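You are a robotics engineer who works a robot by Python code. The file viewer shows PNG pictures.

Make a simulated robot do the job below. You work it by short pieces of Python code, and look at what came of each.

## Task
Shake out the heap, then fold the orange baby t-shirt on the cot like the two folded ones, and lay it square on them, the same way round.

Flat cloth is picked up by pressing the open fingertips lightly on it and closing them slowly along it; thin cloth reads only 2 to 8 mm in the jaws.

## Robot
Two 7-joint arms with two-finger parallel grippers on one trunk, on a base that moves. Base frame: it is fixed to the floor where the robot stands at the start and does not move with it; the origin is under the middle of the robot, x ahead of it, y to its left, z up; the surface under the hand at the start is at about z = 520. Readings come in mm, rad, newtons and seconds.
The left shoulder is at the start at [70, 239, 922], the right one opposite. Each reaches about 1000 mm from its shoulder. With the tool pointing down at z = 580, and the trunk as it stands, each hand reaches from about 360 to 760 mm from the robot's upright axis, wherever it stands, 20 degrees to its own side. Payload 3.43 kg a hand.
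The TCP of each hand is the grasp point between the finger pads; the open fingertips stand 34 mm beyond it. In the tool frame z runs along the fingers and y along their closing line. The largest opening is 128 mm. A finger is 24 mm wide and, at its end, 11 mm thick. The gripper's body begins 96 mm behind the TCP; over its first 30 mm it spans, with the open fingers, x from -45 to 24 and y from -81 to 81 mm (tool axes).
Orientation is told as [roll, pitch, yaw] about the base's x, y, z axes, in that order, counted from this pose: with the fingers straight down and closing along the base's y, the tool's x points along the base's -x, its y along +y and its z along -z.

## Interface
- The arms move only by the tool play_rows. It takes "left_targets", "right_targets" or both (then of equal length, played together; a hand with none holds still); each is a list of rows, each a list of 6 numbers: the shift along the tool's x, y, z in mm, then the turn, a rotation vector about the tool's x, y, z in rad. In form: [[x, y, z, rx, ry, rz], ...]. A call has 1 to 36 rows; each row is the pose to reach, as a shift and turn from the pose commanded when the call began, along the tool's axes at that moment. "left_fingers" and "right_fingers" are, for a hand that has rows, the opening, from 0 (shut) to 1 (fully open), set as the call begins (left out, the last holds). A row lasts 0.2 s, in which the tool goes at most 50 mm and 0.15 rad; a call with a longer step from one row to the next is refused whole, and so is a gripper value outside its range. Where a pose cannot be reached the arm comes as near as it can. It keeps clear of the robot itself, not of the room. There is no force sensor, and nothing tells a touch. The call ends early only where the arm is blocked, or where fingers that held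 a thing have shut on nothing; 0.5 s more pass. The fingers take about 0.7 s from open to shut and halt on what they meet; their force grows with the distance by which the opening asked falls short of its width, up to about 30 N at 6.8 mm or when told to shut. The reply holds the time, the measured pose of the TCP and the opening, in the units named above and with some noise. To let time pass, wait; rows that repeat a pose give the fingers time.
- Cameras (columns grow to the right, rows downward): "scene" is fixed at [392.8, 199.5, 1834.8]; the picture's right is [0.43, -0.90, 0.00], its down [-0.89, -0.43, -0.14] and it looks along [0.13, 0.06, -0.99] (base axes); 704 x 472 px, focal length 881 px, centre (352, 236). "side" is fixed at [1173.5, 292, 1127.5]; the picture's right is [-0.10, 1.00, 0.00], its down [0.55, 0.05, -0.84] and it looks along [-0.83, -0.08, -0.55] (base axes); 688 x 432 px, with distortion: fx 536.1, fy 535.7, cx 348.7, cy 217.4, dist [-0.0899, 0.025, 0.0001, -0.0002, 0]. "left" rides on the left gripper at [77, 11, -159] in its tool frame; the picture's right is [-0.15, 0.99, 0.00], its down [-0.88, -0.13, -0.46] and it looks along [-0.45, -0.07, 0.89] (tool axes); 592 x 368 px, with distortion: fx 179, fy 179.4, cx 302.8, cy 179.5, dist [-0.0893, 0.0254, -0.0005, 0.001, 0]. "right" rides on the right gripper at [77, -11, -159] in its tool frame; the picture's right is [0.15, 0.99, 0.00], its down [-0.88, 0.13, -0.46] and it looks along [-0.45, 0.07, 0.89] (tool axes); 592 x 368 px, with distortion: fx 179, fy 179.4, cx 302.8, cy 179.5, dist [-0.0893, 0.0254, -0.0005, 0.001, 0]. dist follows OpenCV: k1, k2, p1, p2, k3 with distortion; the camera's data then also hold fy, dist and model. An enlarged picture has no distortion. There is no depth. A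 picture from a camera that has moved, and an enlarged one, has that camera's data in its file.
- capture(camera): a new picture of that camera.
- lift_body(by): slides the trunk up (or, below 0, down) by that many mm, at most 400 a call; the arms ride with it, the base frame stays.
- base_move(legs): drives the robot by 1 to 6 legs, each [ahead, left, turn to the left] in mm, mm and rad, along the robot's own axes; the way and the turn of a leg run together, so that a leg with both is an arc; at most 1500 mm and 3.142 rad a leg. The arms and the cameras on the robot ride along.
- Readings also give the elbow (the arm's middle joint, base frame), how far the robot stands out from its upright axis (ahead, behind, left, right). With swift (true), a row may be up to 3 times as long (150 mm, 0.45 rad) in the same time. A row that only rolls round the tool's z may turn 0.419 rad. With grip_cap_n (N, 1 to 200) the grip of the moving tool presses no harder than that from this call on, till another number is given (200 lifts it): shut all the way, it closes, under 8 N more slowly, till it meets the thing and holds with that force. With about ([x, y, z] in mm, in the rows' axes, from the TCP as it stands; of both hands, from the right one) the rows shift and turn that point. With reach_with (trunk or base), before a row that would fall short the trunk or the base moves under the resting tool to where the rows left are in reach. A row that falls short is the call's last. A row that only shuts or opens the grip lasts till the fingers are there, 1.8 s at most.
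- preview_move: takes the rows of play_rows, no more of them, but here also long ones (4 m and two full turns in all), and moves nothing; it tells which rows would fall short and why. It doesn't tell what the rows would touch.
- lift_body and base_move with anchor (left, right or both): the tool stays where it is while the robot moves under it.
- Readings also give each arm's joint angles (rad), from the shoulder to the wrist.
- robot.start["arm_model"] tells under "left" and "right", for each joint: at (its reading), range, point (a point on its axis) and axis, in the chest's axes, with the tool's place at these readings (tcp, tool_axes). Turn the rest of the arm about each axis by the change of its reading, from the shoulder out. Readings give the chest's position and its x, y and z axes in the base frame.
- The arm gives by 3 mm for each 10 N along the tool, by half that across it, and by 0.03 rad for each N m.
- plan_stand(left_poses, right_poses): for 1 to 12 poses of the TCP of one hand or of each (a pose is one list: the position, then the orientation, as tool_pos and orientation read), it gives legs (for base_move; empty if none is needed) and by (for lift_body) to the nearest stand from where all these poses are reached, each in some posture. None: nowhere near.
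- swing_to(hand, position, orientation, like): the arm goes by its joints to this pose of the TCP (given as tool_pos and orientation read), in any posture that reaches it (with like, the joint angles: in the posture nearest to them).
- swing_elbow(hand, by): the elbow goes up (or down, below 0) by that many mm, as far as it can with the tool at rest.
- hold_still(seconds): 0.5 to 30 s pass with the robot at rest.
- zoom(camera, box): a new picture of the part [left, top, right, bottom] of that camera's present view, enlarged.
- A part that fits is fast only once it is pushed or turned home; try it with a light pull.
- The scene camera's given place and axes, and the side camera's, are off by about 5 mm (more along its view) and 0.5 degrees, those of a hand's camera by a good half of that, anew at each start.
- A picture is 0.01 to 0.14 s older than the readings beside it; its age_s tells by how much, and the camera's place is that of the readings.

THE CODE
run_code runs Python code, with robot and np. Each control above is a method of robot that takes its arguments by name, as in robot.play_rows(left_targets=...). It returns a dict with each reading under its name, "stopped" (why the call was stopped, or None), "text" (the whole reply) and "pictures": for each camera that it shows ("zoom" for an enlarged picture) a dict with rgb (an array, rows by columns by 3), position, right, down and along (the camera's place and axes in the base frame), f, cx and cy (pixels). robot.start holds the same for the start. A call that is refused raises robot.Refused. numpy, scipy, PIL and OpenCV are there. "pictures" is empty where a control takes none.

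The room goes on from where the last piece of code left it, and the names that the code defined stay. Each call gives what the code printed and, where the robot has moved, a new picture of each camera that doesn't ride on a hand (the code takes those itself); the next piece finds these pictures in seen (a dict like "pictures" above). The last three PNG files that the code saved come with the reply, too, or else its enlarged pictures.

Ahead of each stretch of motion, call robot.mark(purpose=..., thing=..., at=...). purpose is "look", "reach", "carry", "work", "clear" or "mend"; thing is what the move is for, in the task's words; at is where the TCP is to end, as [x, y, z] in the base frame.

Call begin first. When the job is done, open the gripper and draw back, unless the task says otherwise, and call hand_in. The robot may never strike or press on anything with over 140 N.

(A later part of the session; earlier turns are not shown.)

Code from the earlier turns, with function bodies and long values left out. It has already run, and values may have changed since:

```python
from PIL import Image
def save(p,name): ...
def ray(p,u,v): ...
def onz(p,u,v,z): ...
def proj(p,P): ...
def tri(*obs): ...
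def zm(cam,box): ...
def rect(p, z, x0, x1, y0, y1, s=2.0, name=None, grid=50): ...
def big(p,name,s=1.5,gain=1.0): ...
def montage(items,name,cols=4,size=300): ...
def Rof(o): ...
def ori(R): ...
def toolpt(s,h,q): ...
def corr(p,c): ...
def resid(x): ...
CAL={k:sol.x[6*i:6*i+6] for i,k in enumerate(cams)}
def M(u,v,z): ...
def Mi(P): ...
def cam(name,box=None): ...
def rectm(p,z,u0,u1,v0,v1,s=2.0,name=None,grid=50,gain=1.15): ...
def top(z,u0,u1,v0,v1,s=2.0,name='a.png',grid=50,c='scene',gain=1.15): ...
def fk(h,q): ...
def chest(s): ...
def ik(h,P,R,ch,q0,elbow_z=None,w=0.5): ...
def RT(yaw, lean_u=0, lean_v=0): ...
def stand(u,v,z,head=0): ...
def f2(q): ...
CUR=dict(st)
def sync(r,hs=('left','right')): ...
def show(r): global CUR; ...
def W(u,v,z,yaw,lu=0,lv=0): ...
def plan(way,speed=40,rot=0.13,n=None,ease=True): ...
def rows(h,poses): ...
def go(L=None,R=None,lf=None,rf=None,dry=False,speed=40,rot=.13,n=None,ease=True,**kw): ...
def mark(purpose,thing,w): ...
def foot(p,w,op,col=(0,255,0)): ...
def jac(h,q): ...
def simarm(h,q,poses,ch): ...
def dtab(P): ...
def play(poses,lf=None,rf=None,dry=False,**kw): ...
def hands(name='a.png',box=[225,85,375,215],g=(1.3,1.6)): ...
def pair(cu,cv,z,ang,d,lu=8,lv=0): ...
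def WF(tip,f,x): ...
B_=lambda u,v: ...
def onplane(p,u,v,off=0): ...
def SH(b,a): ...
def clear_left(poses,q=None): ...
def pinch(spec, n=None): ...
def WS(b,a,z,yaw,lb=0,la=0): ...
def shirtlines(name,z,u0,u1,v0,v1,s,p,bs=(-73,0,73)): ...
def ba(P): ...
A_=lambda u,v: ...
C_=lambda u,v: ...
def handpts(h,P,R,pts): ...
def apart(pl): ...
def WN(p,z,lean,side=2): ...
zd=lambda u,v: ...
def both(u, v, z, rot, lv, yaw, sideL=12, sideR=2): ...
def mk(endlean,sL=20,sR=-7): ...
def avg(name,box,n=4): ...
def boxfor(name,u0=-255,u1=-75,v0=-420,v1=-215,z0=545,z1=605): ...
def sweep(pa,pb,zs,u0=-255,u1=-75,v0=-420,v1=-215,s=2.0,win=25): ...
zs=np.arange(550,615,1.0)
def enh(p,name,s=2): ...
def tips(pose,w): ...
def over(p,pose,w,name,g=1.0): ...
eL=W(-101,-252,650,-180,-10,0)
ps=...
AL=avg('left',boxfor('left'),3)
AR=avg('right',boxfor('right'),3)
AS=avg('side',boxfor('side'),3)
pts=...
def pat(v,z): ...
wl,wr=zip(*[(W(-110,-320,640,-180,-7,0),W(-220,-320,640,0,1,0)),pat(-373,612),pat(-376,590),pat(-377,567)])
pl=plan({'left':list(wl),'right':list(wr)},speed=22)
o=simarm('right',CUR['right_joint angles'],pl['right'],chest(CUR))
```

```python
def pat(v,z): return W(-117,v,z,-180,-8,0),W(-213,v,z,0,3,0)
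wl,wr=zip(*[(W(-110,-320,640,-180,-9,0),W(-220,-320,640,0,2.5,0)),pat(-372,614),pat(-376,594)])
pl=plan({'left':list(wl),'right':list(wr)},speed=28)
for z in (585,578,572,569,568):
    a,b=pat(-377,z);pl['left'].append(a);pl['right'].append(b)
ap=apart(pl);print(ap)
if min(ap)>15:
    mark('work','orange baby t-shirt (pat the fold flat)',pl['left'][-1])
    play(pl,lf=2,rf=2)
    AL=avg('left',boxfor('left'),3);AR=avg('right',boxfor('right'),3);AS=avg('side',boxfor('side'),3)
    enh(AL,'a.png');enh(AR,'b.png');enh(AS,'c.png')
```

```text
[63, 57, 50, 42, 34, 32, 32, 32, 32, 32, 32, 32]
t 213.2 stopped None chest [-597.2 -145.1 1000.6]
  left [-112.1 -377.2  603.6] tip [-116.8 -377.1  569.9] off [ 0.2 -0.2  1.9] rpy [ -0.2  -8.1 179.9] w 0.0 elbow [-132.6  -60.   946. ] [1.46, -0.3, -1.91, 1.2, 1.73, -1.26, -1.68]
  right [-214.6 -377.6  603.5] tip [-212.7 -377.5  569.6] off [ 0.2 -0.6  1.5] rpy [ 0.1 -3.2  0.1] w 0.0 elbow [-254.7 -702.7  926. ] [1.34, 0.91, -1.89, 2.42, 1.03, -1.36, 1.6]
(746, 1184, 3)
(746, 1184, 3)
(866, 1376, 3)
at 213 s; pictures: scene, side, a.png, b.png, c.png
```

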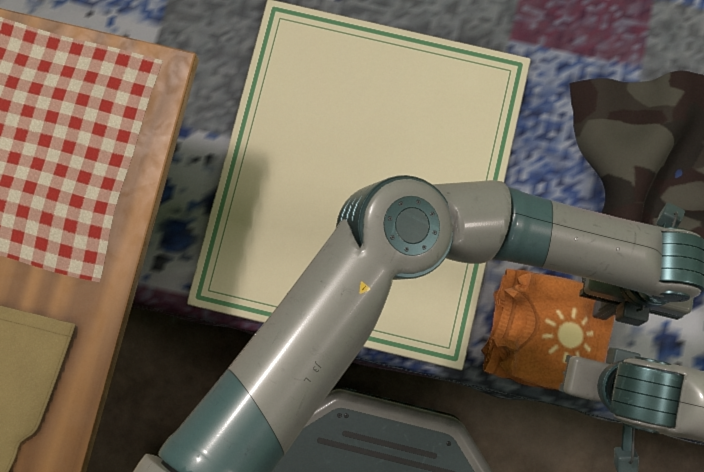

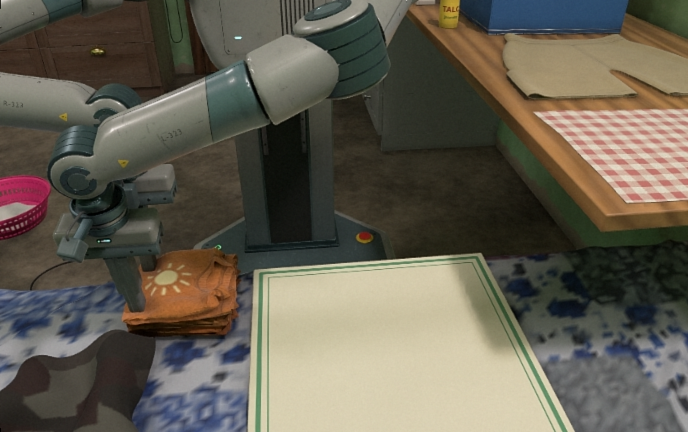

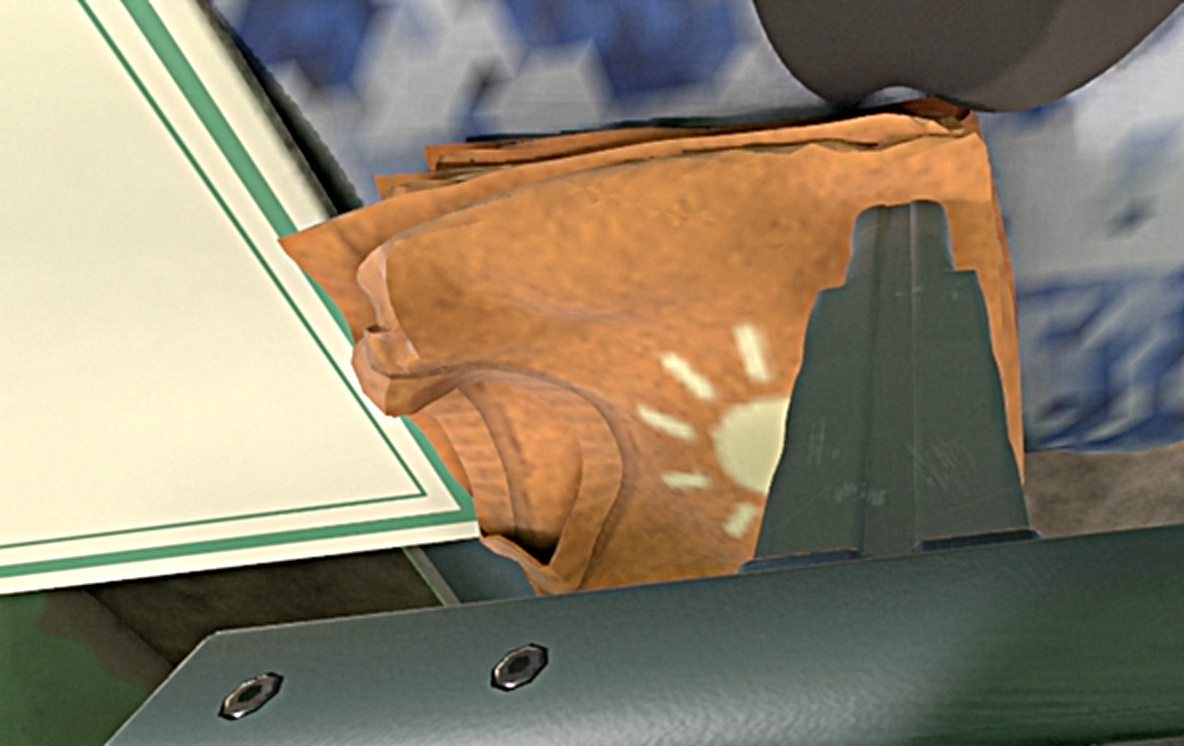

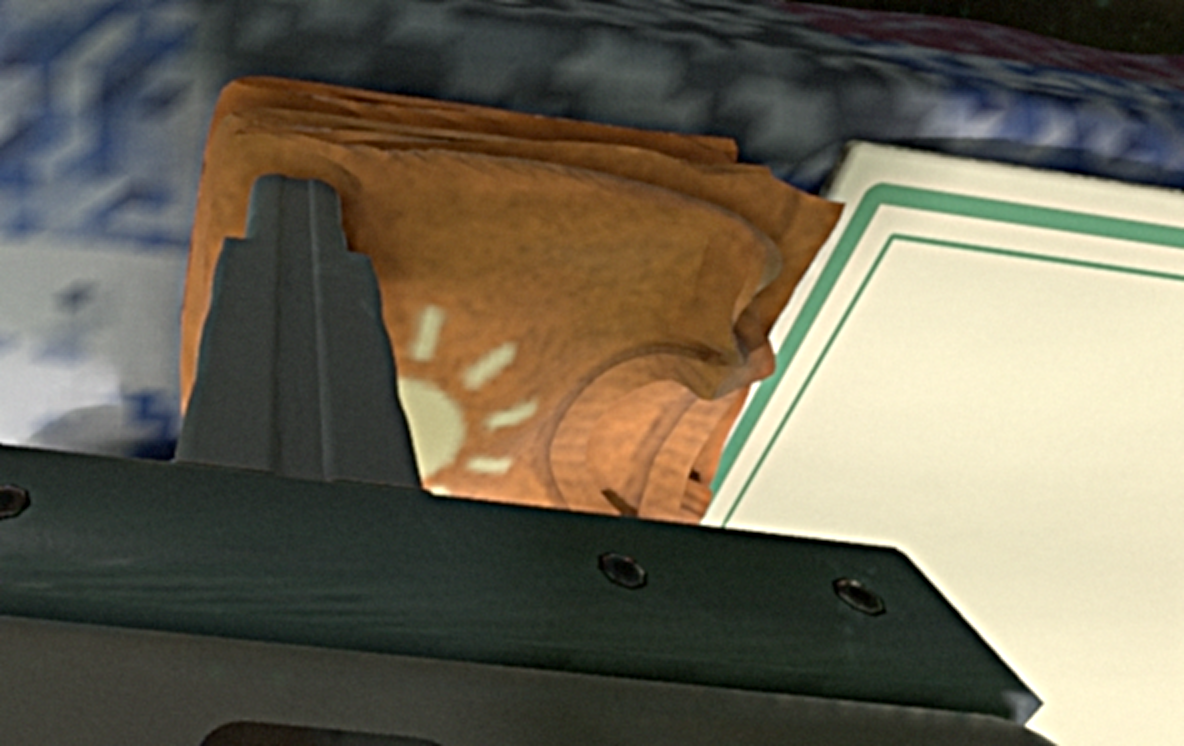

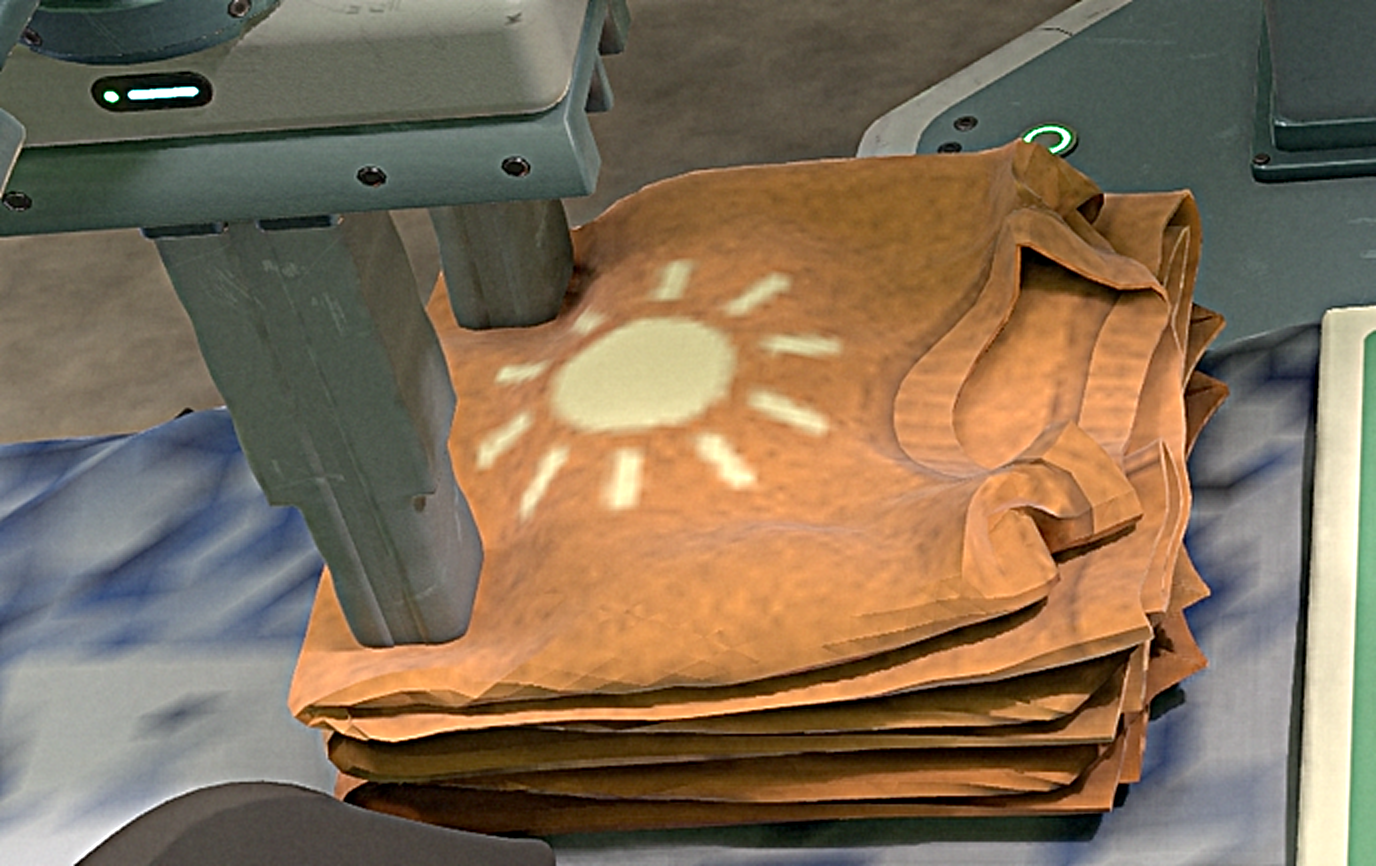

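```python
a,b=pat(-377,612)
wl=[a,W(-100,-335,690,-180,-7,0),W(-65,-220,760,-180,-4,0)];wr=[b,W(-208,-395,690,0,-1,0),W(-195,-450,760,0,-6,0)]
pl=plan({'left':wl,'right':wr},speed=30);ap=apart(pl);print(ap);pv=play(pl,dry=True)
if min(ap)>15 and 'every row' in pv['text']:
    mark('clear','orange baby t-shirt',wl[-1])
    play({h:p[:3] for h,p in pl.items()},dry=True)
    print([np.round(Mi(p+34*R[:,2])) for p,R in pl['left'][:5]])
```

```text
[32, 32, 29, 26, 28, 33, 43, 51, 64, 69, 84, 94]
table clearance {'elbow': 211, 'fore': 254, 'hand': 360} [1.77, 0.11, -1.76, 1.63, 1.84, -1.4, -1.67]
preview 12 rows: every row is in reach
table clearance {'elbow': 224, 'fore': 267, 'hand': 509} [1.54, -0.27, -1.85, 1.26, 1.77, -1.31, -1.65]
preview 3 rows: every row is in reach
[array([-117., -377.,  578.]), array([-117., -377.,  598.]), array([-116., -376.,  624.]), array([-112., -366.,  649.]), array([-106., -350.,  672.])]
at 213 s; pictures: scene, side
```

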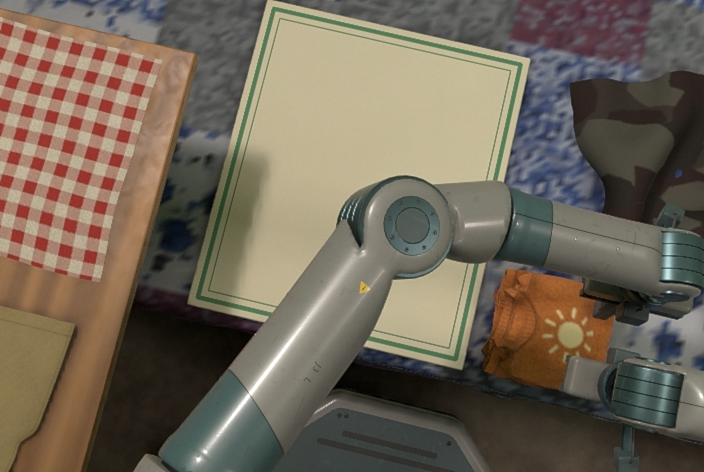

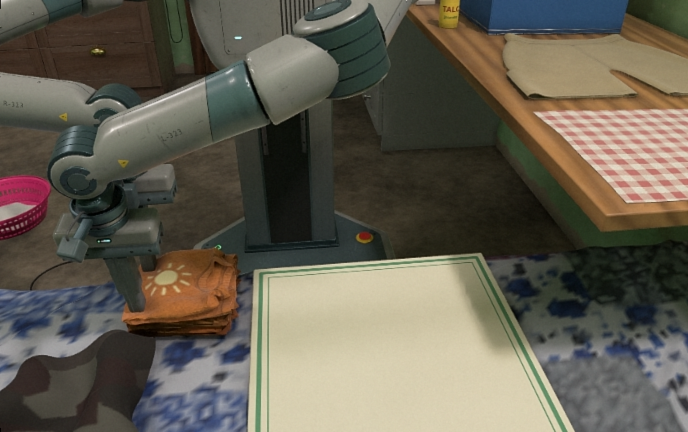

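```python
a,b=pat(-377,622)
go(L=[a],R=[b],speed=22)
pl=plan({'left':wl[1:],'right':wr[1:]},speed=34);assert min(apart(pl))>15
play(pl,lf=100,rf=100)
AS=avg('side',boxfor('side'),3);enh(AS,'c.png')
T=top(575,-290,-40,-450,-180,s=3.2,name='a.png',grid=50)
AL=avg('left',boxfor('left'),3);AR=avg('right',boxfor('right'),3);enh(AR,'b.png')
```

```text
t 214.5 stopped None chest [-596.4 -145.5  997.7]
  left [-111.9 -377.   655.1] tip [-116.7 -376.9  621.4] off [ 0.4  0.  -0.6] rpy [  -0.1   -8.1 -179.9] w 0.0 elbow [-127.  -53.  981.] [1.55, -0.28, -1.86, 1.26, 1.79, -1.3, -1.65]
  right [-215.5 -377.2  655.1] tip [-213.6 -377.1  621.1] off [-0.7 -0.2 -0.9] rpy [ 0.1 -3.1  0.1] w 0.0 elbow [-251.4 -706.5  959. ] [1.47, 0.92, -1.85, 2.49, 1.18, -1.41, 1.61]
t 217.0 stopped None chest [-596.4 -145.1  997.3]
  left [ -62.8 -220.4  793.7] tip [ -65.2 -220.3  759.8] off [-0.1 -0.4 -0.2] rpy [  -0.1   -4.  -179.9] w 100.3 elbow [-109.5  109.9 1084.9] [1.79, 0.11, -1.76, 1.64, 1.85, -1.4, -1.66]
  right [-192.4 -450.9  793.2] tip [-196.  -450.9  759.4] off [-1.  -0.9 -0.6] rpy [-0.1  6.   0.1] w 100.3 elbow [-317.7 -753.6 1034. ] [1.76, 1.12, -1.69, 2.35, 1.76, -1.59, 1.22]
(866, 1376, 3)
(746, 1184, 3)
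at 217 s; pictures: scene, side, c.png, a.png, b.png
```

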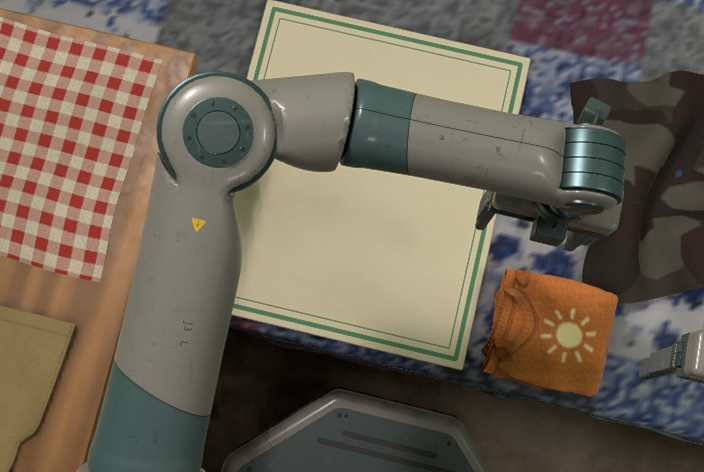

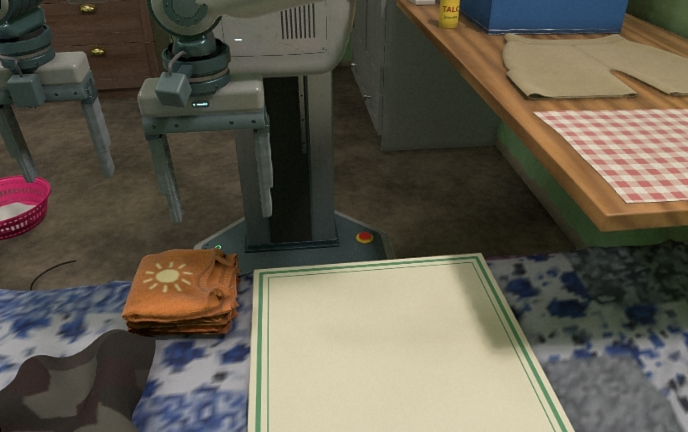

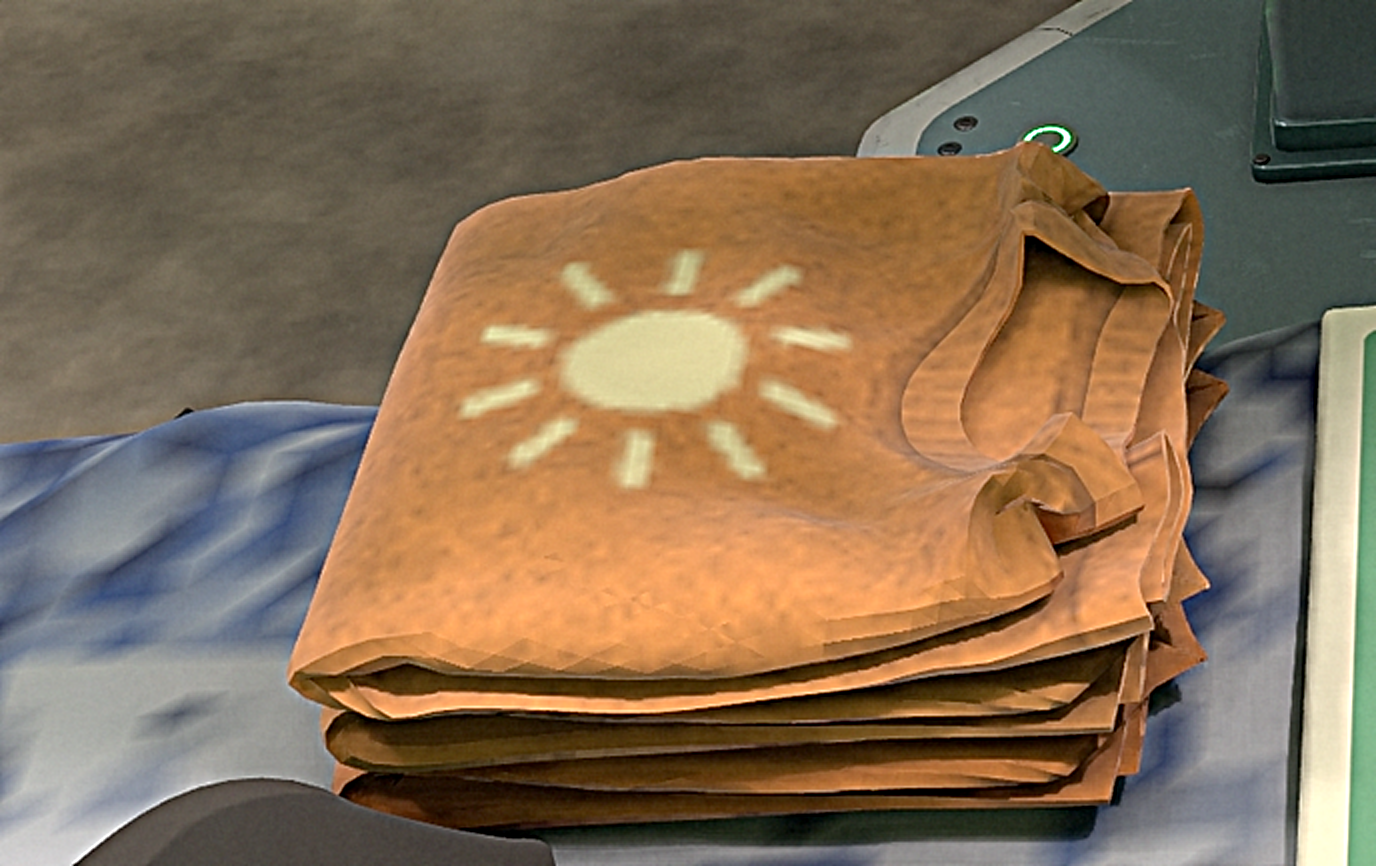

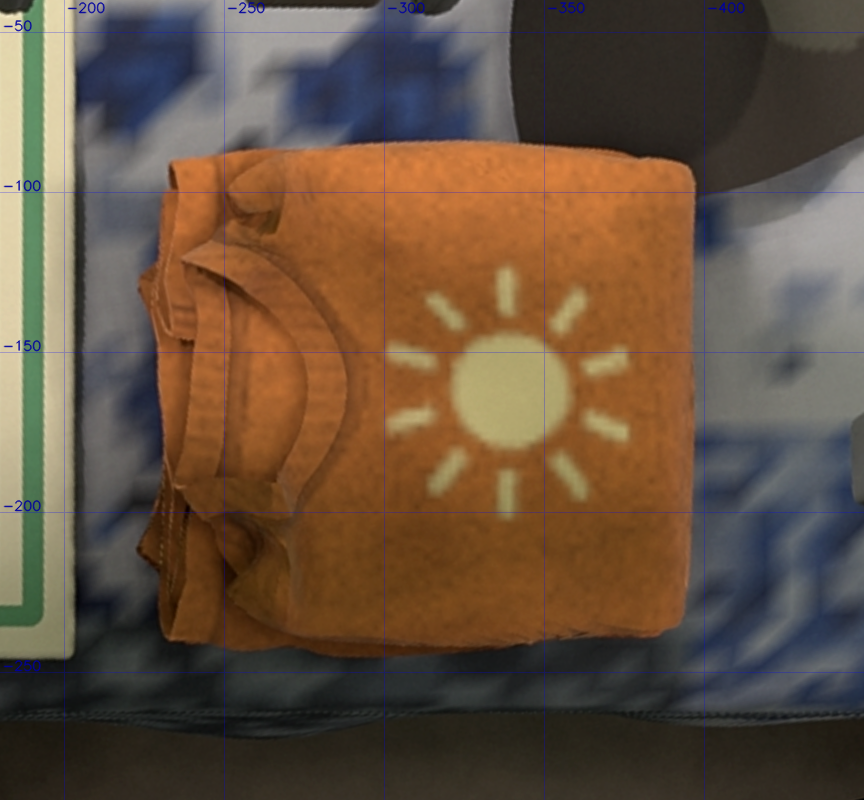

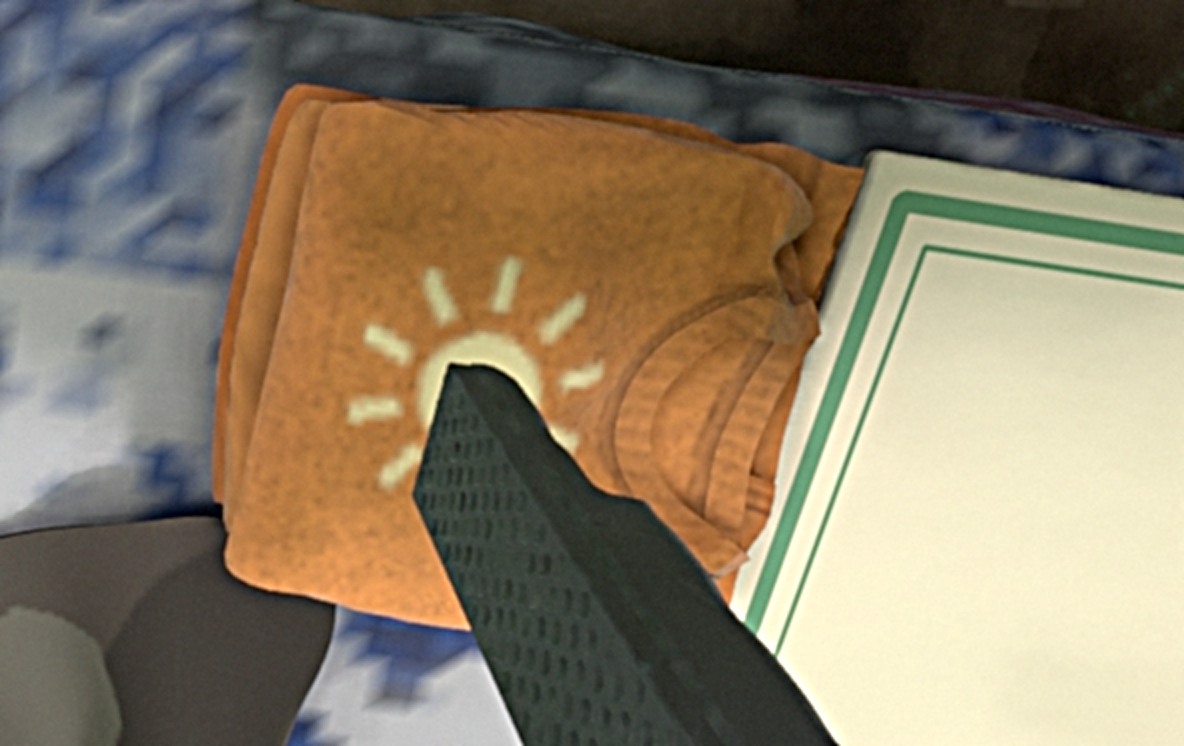

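```python
s0=robot.start['pictures'];n1=cam('scene');n2=cam('side')
Image.fromarray(np.hstack([s0['scene']['rgb'],n1['rgb']])).save('a.png')
Image.fromarray(np.hstack([s0['side']['rgb'],n2['rgb']])).save('b.png')
p0=corr(s0['scene'],CAL['scene'])
i0=rectm(p0,555,-290,-40,-450,-180,2.6,None,50);i1=rectm(n1,578,-290,-40,-450,-180,2.6,None,50)
Image.fromarray(np.hstack([i0,i1])).save('c.png')
P,e=tri((AS,654/2,360/2),(T,*proj(T,M(-162,-339.5,575))[0]));print('sun',np.round(Mi(P),1),e)
```

```text
sun [-163.2 -336.5  589.7] [0.4, 0.4]
at 217 s; pictures: a.png, b.png, c.png
```

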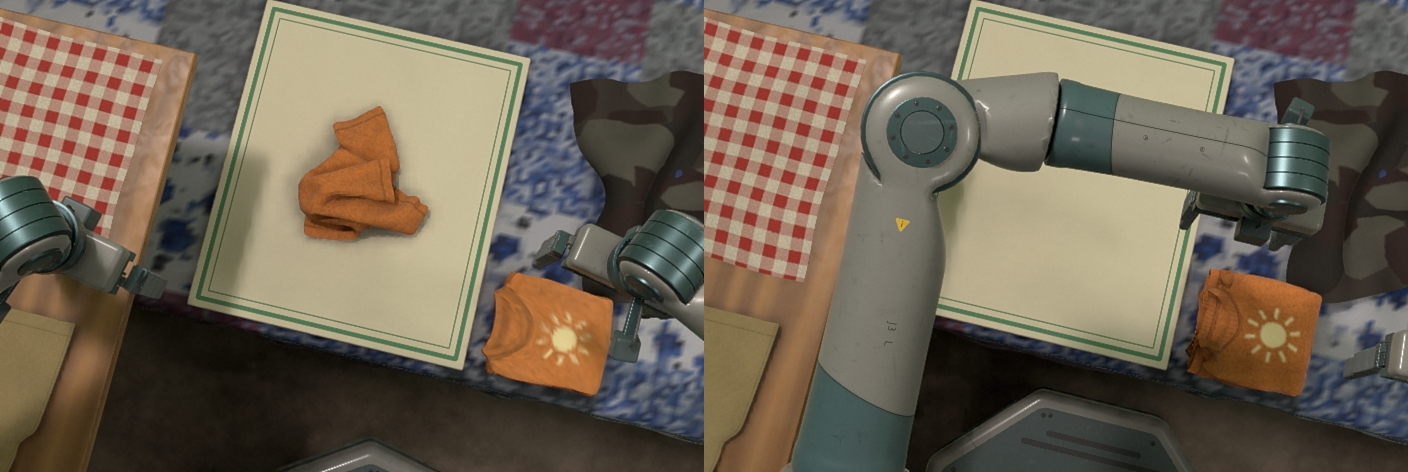

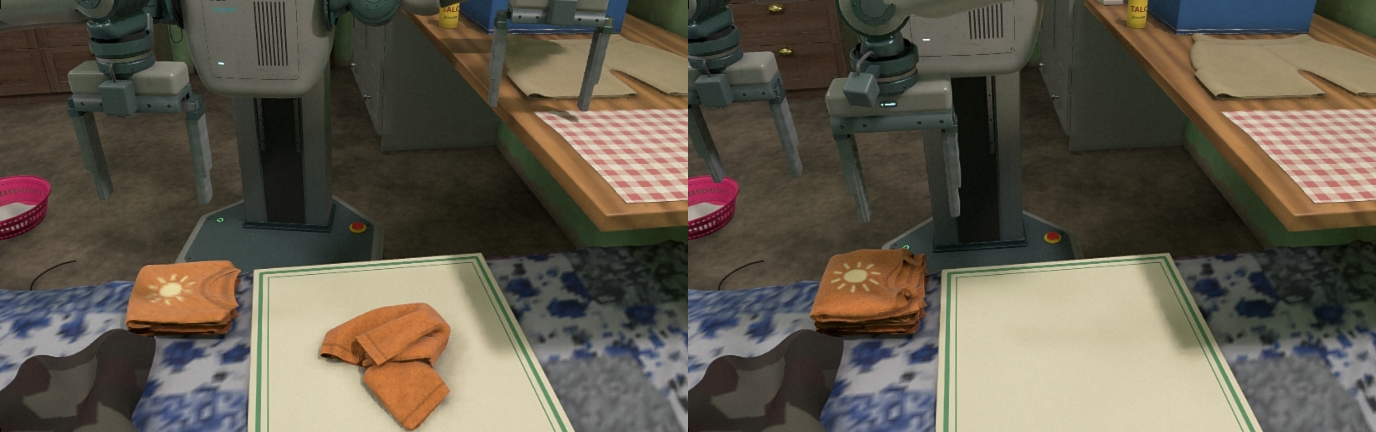

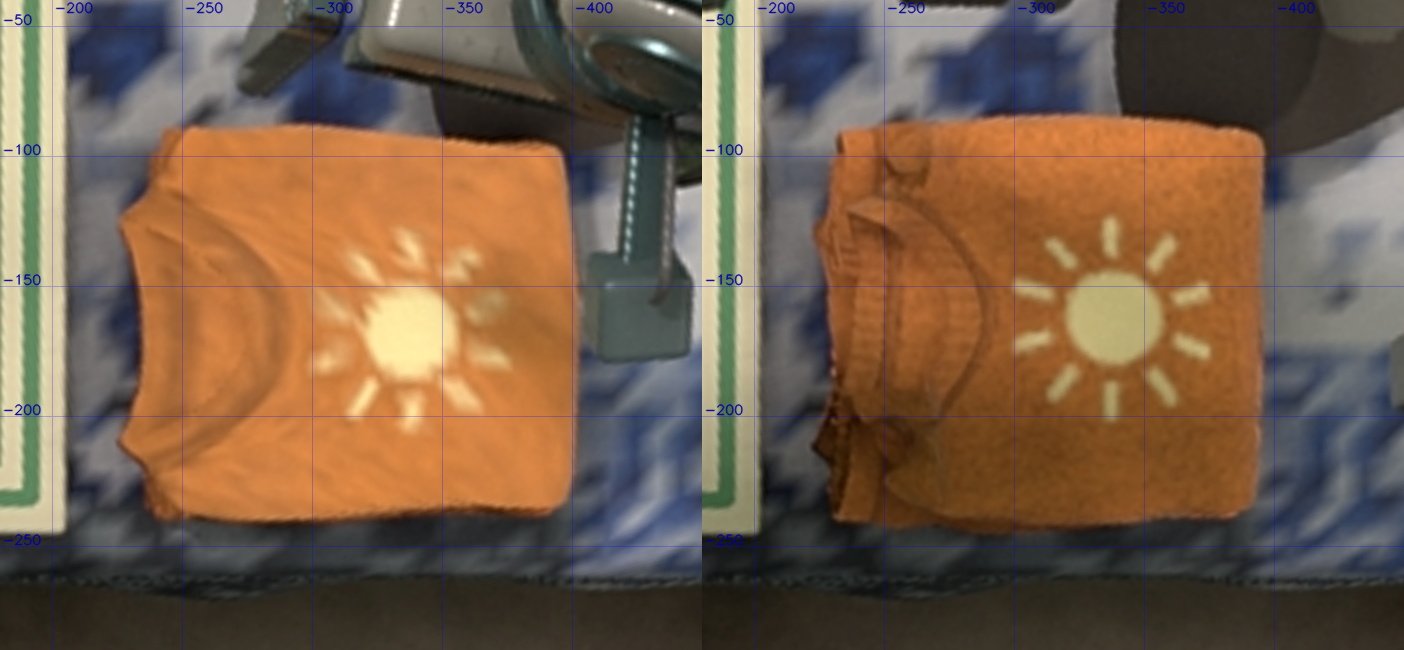

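Request:
hand_in()

```text
Handed in.
```

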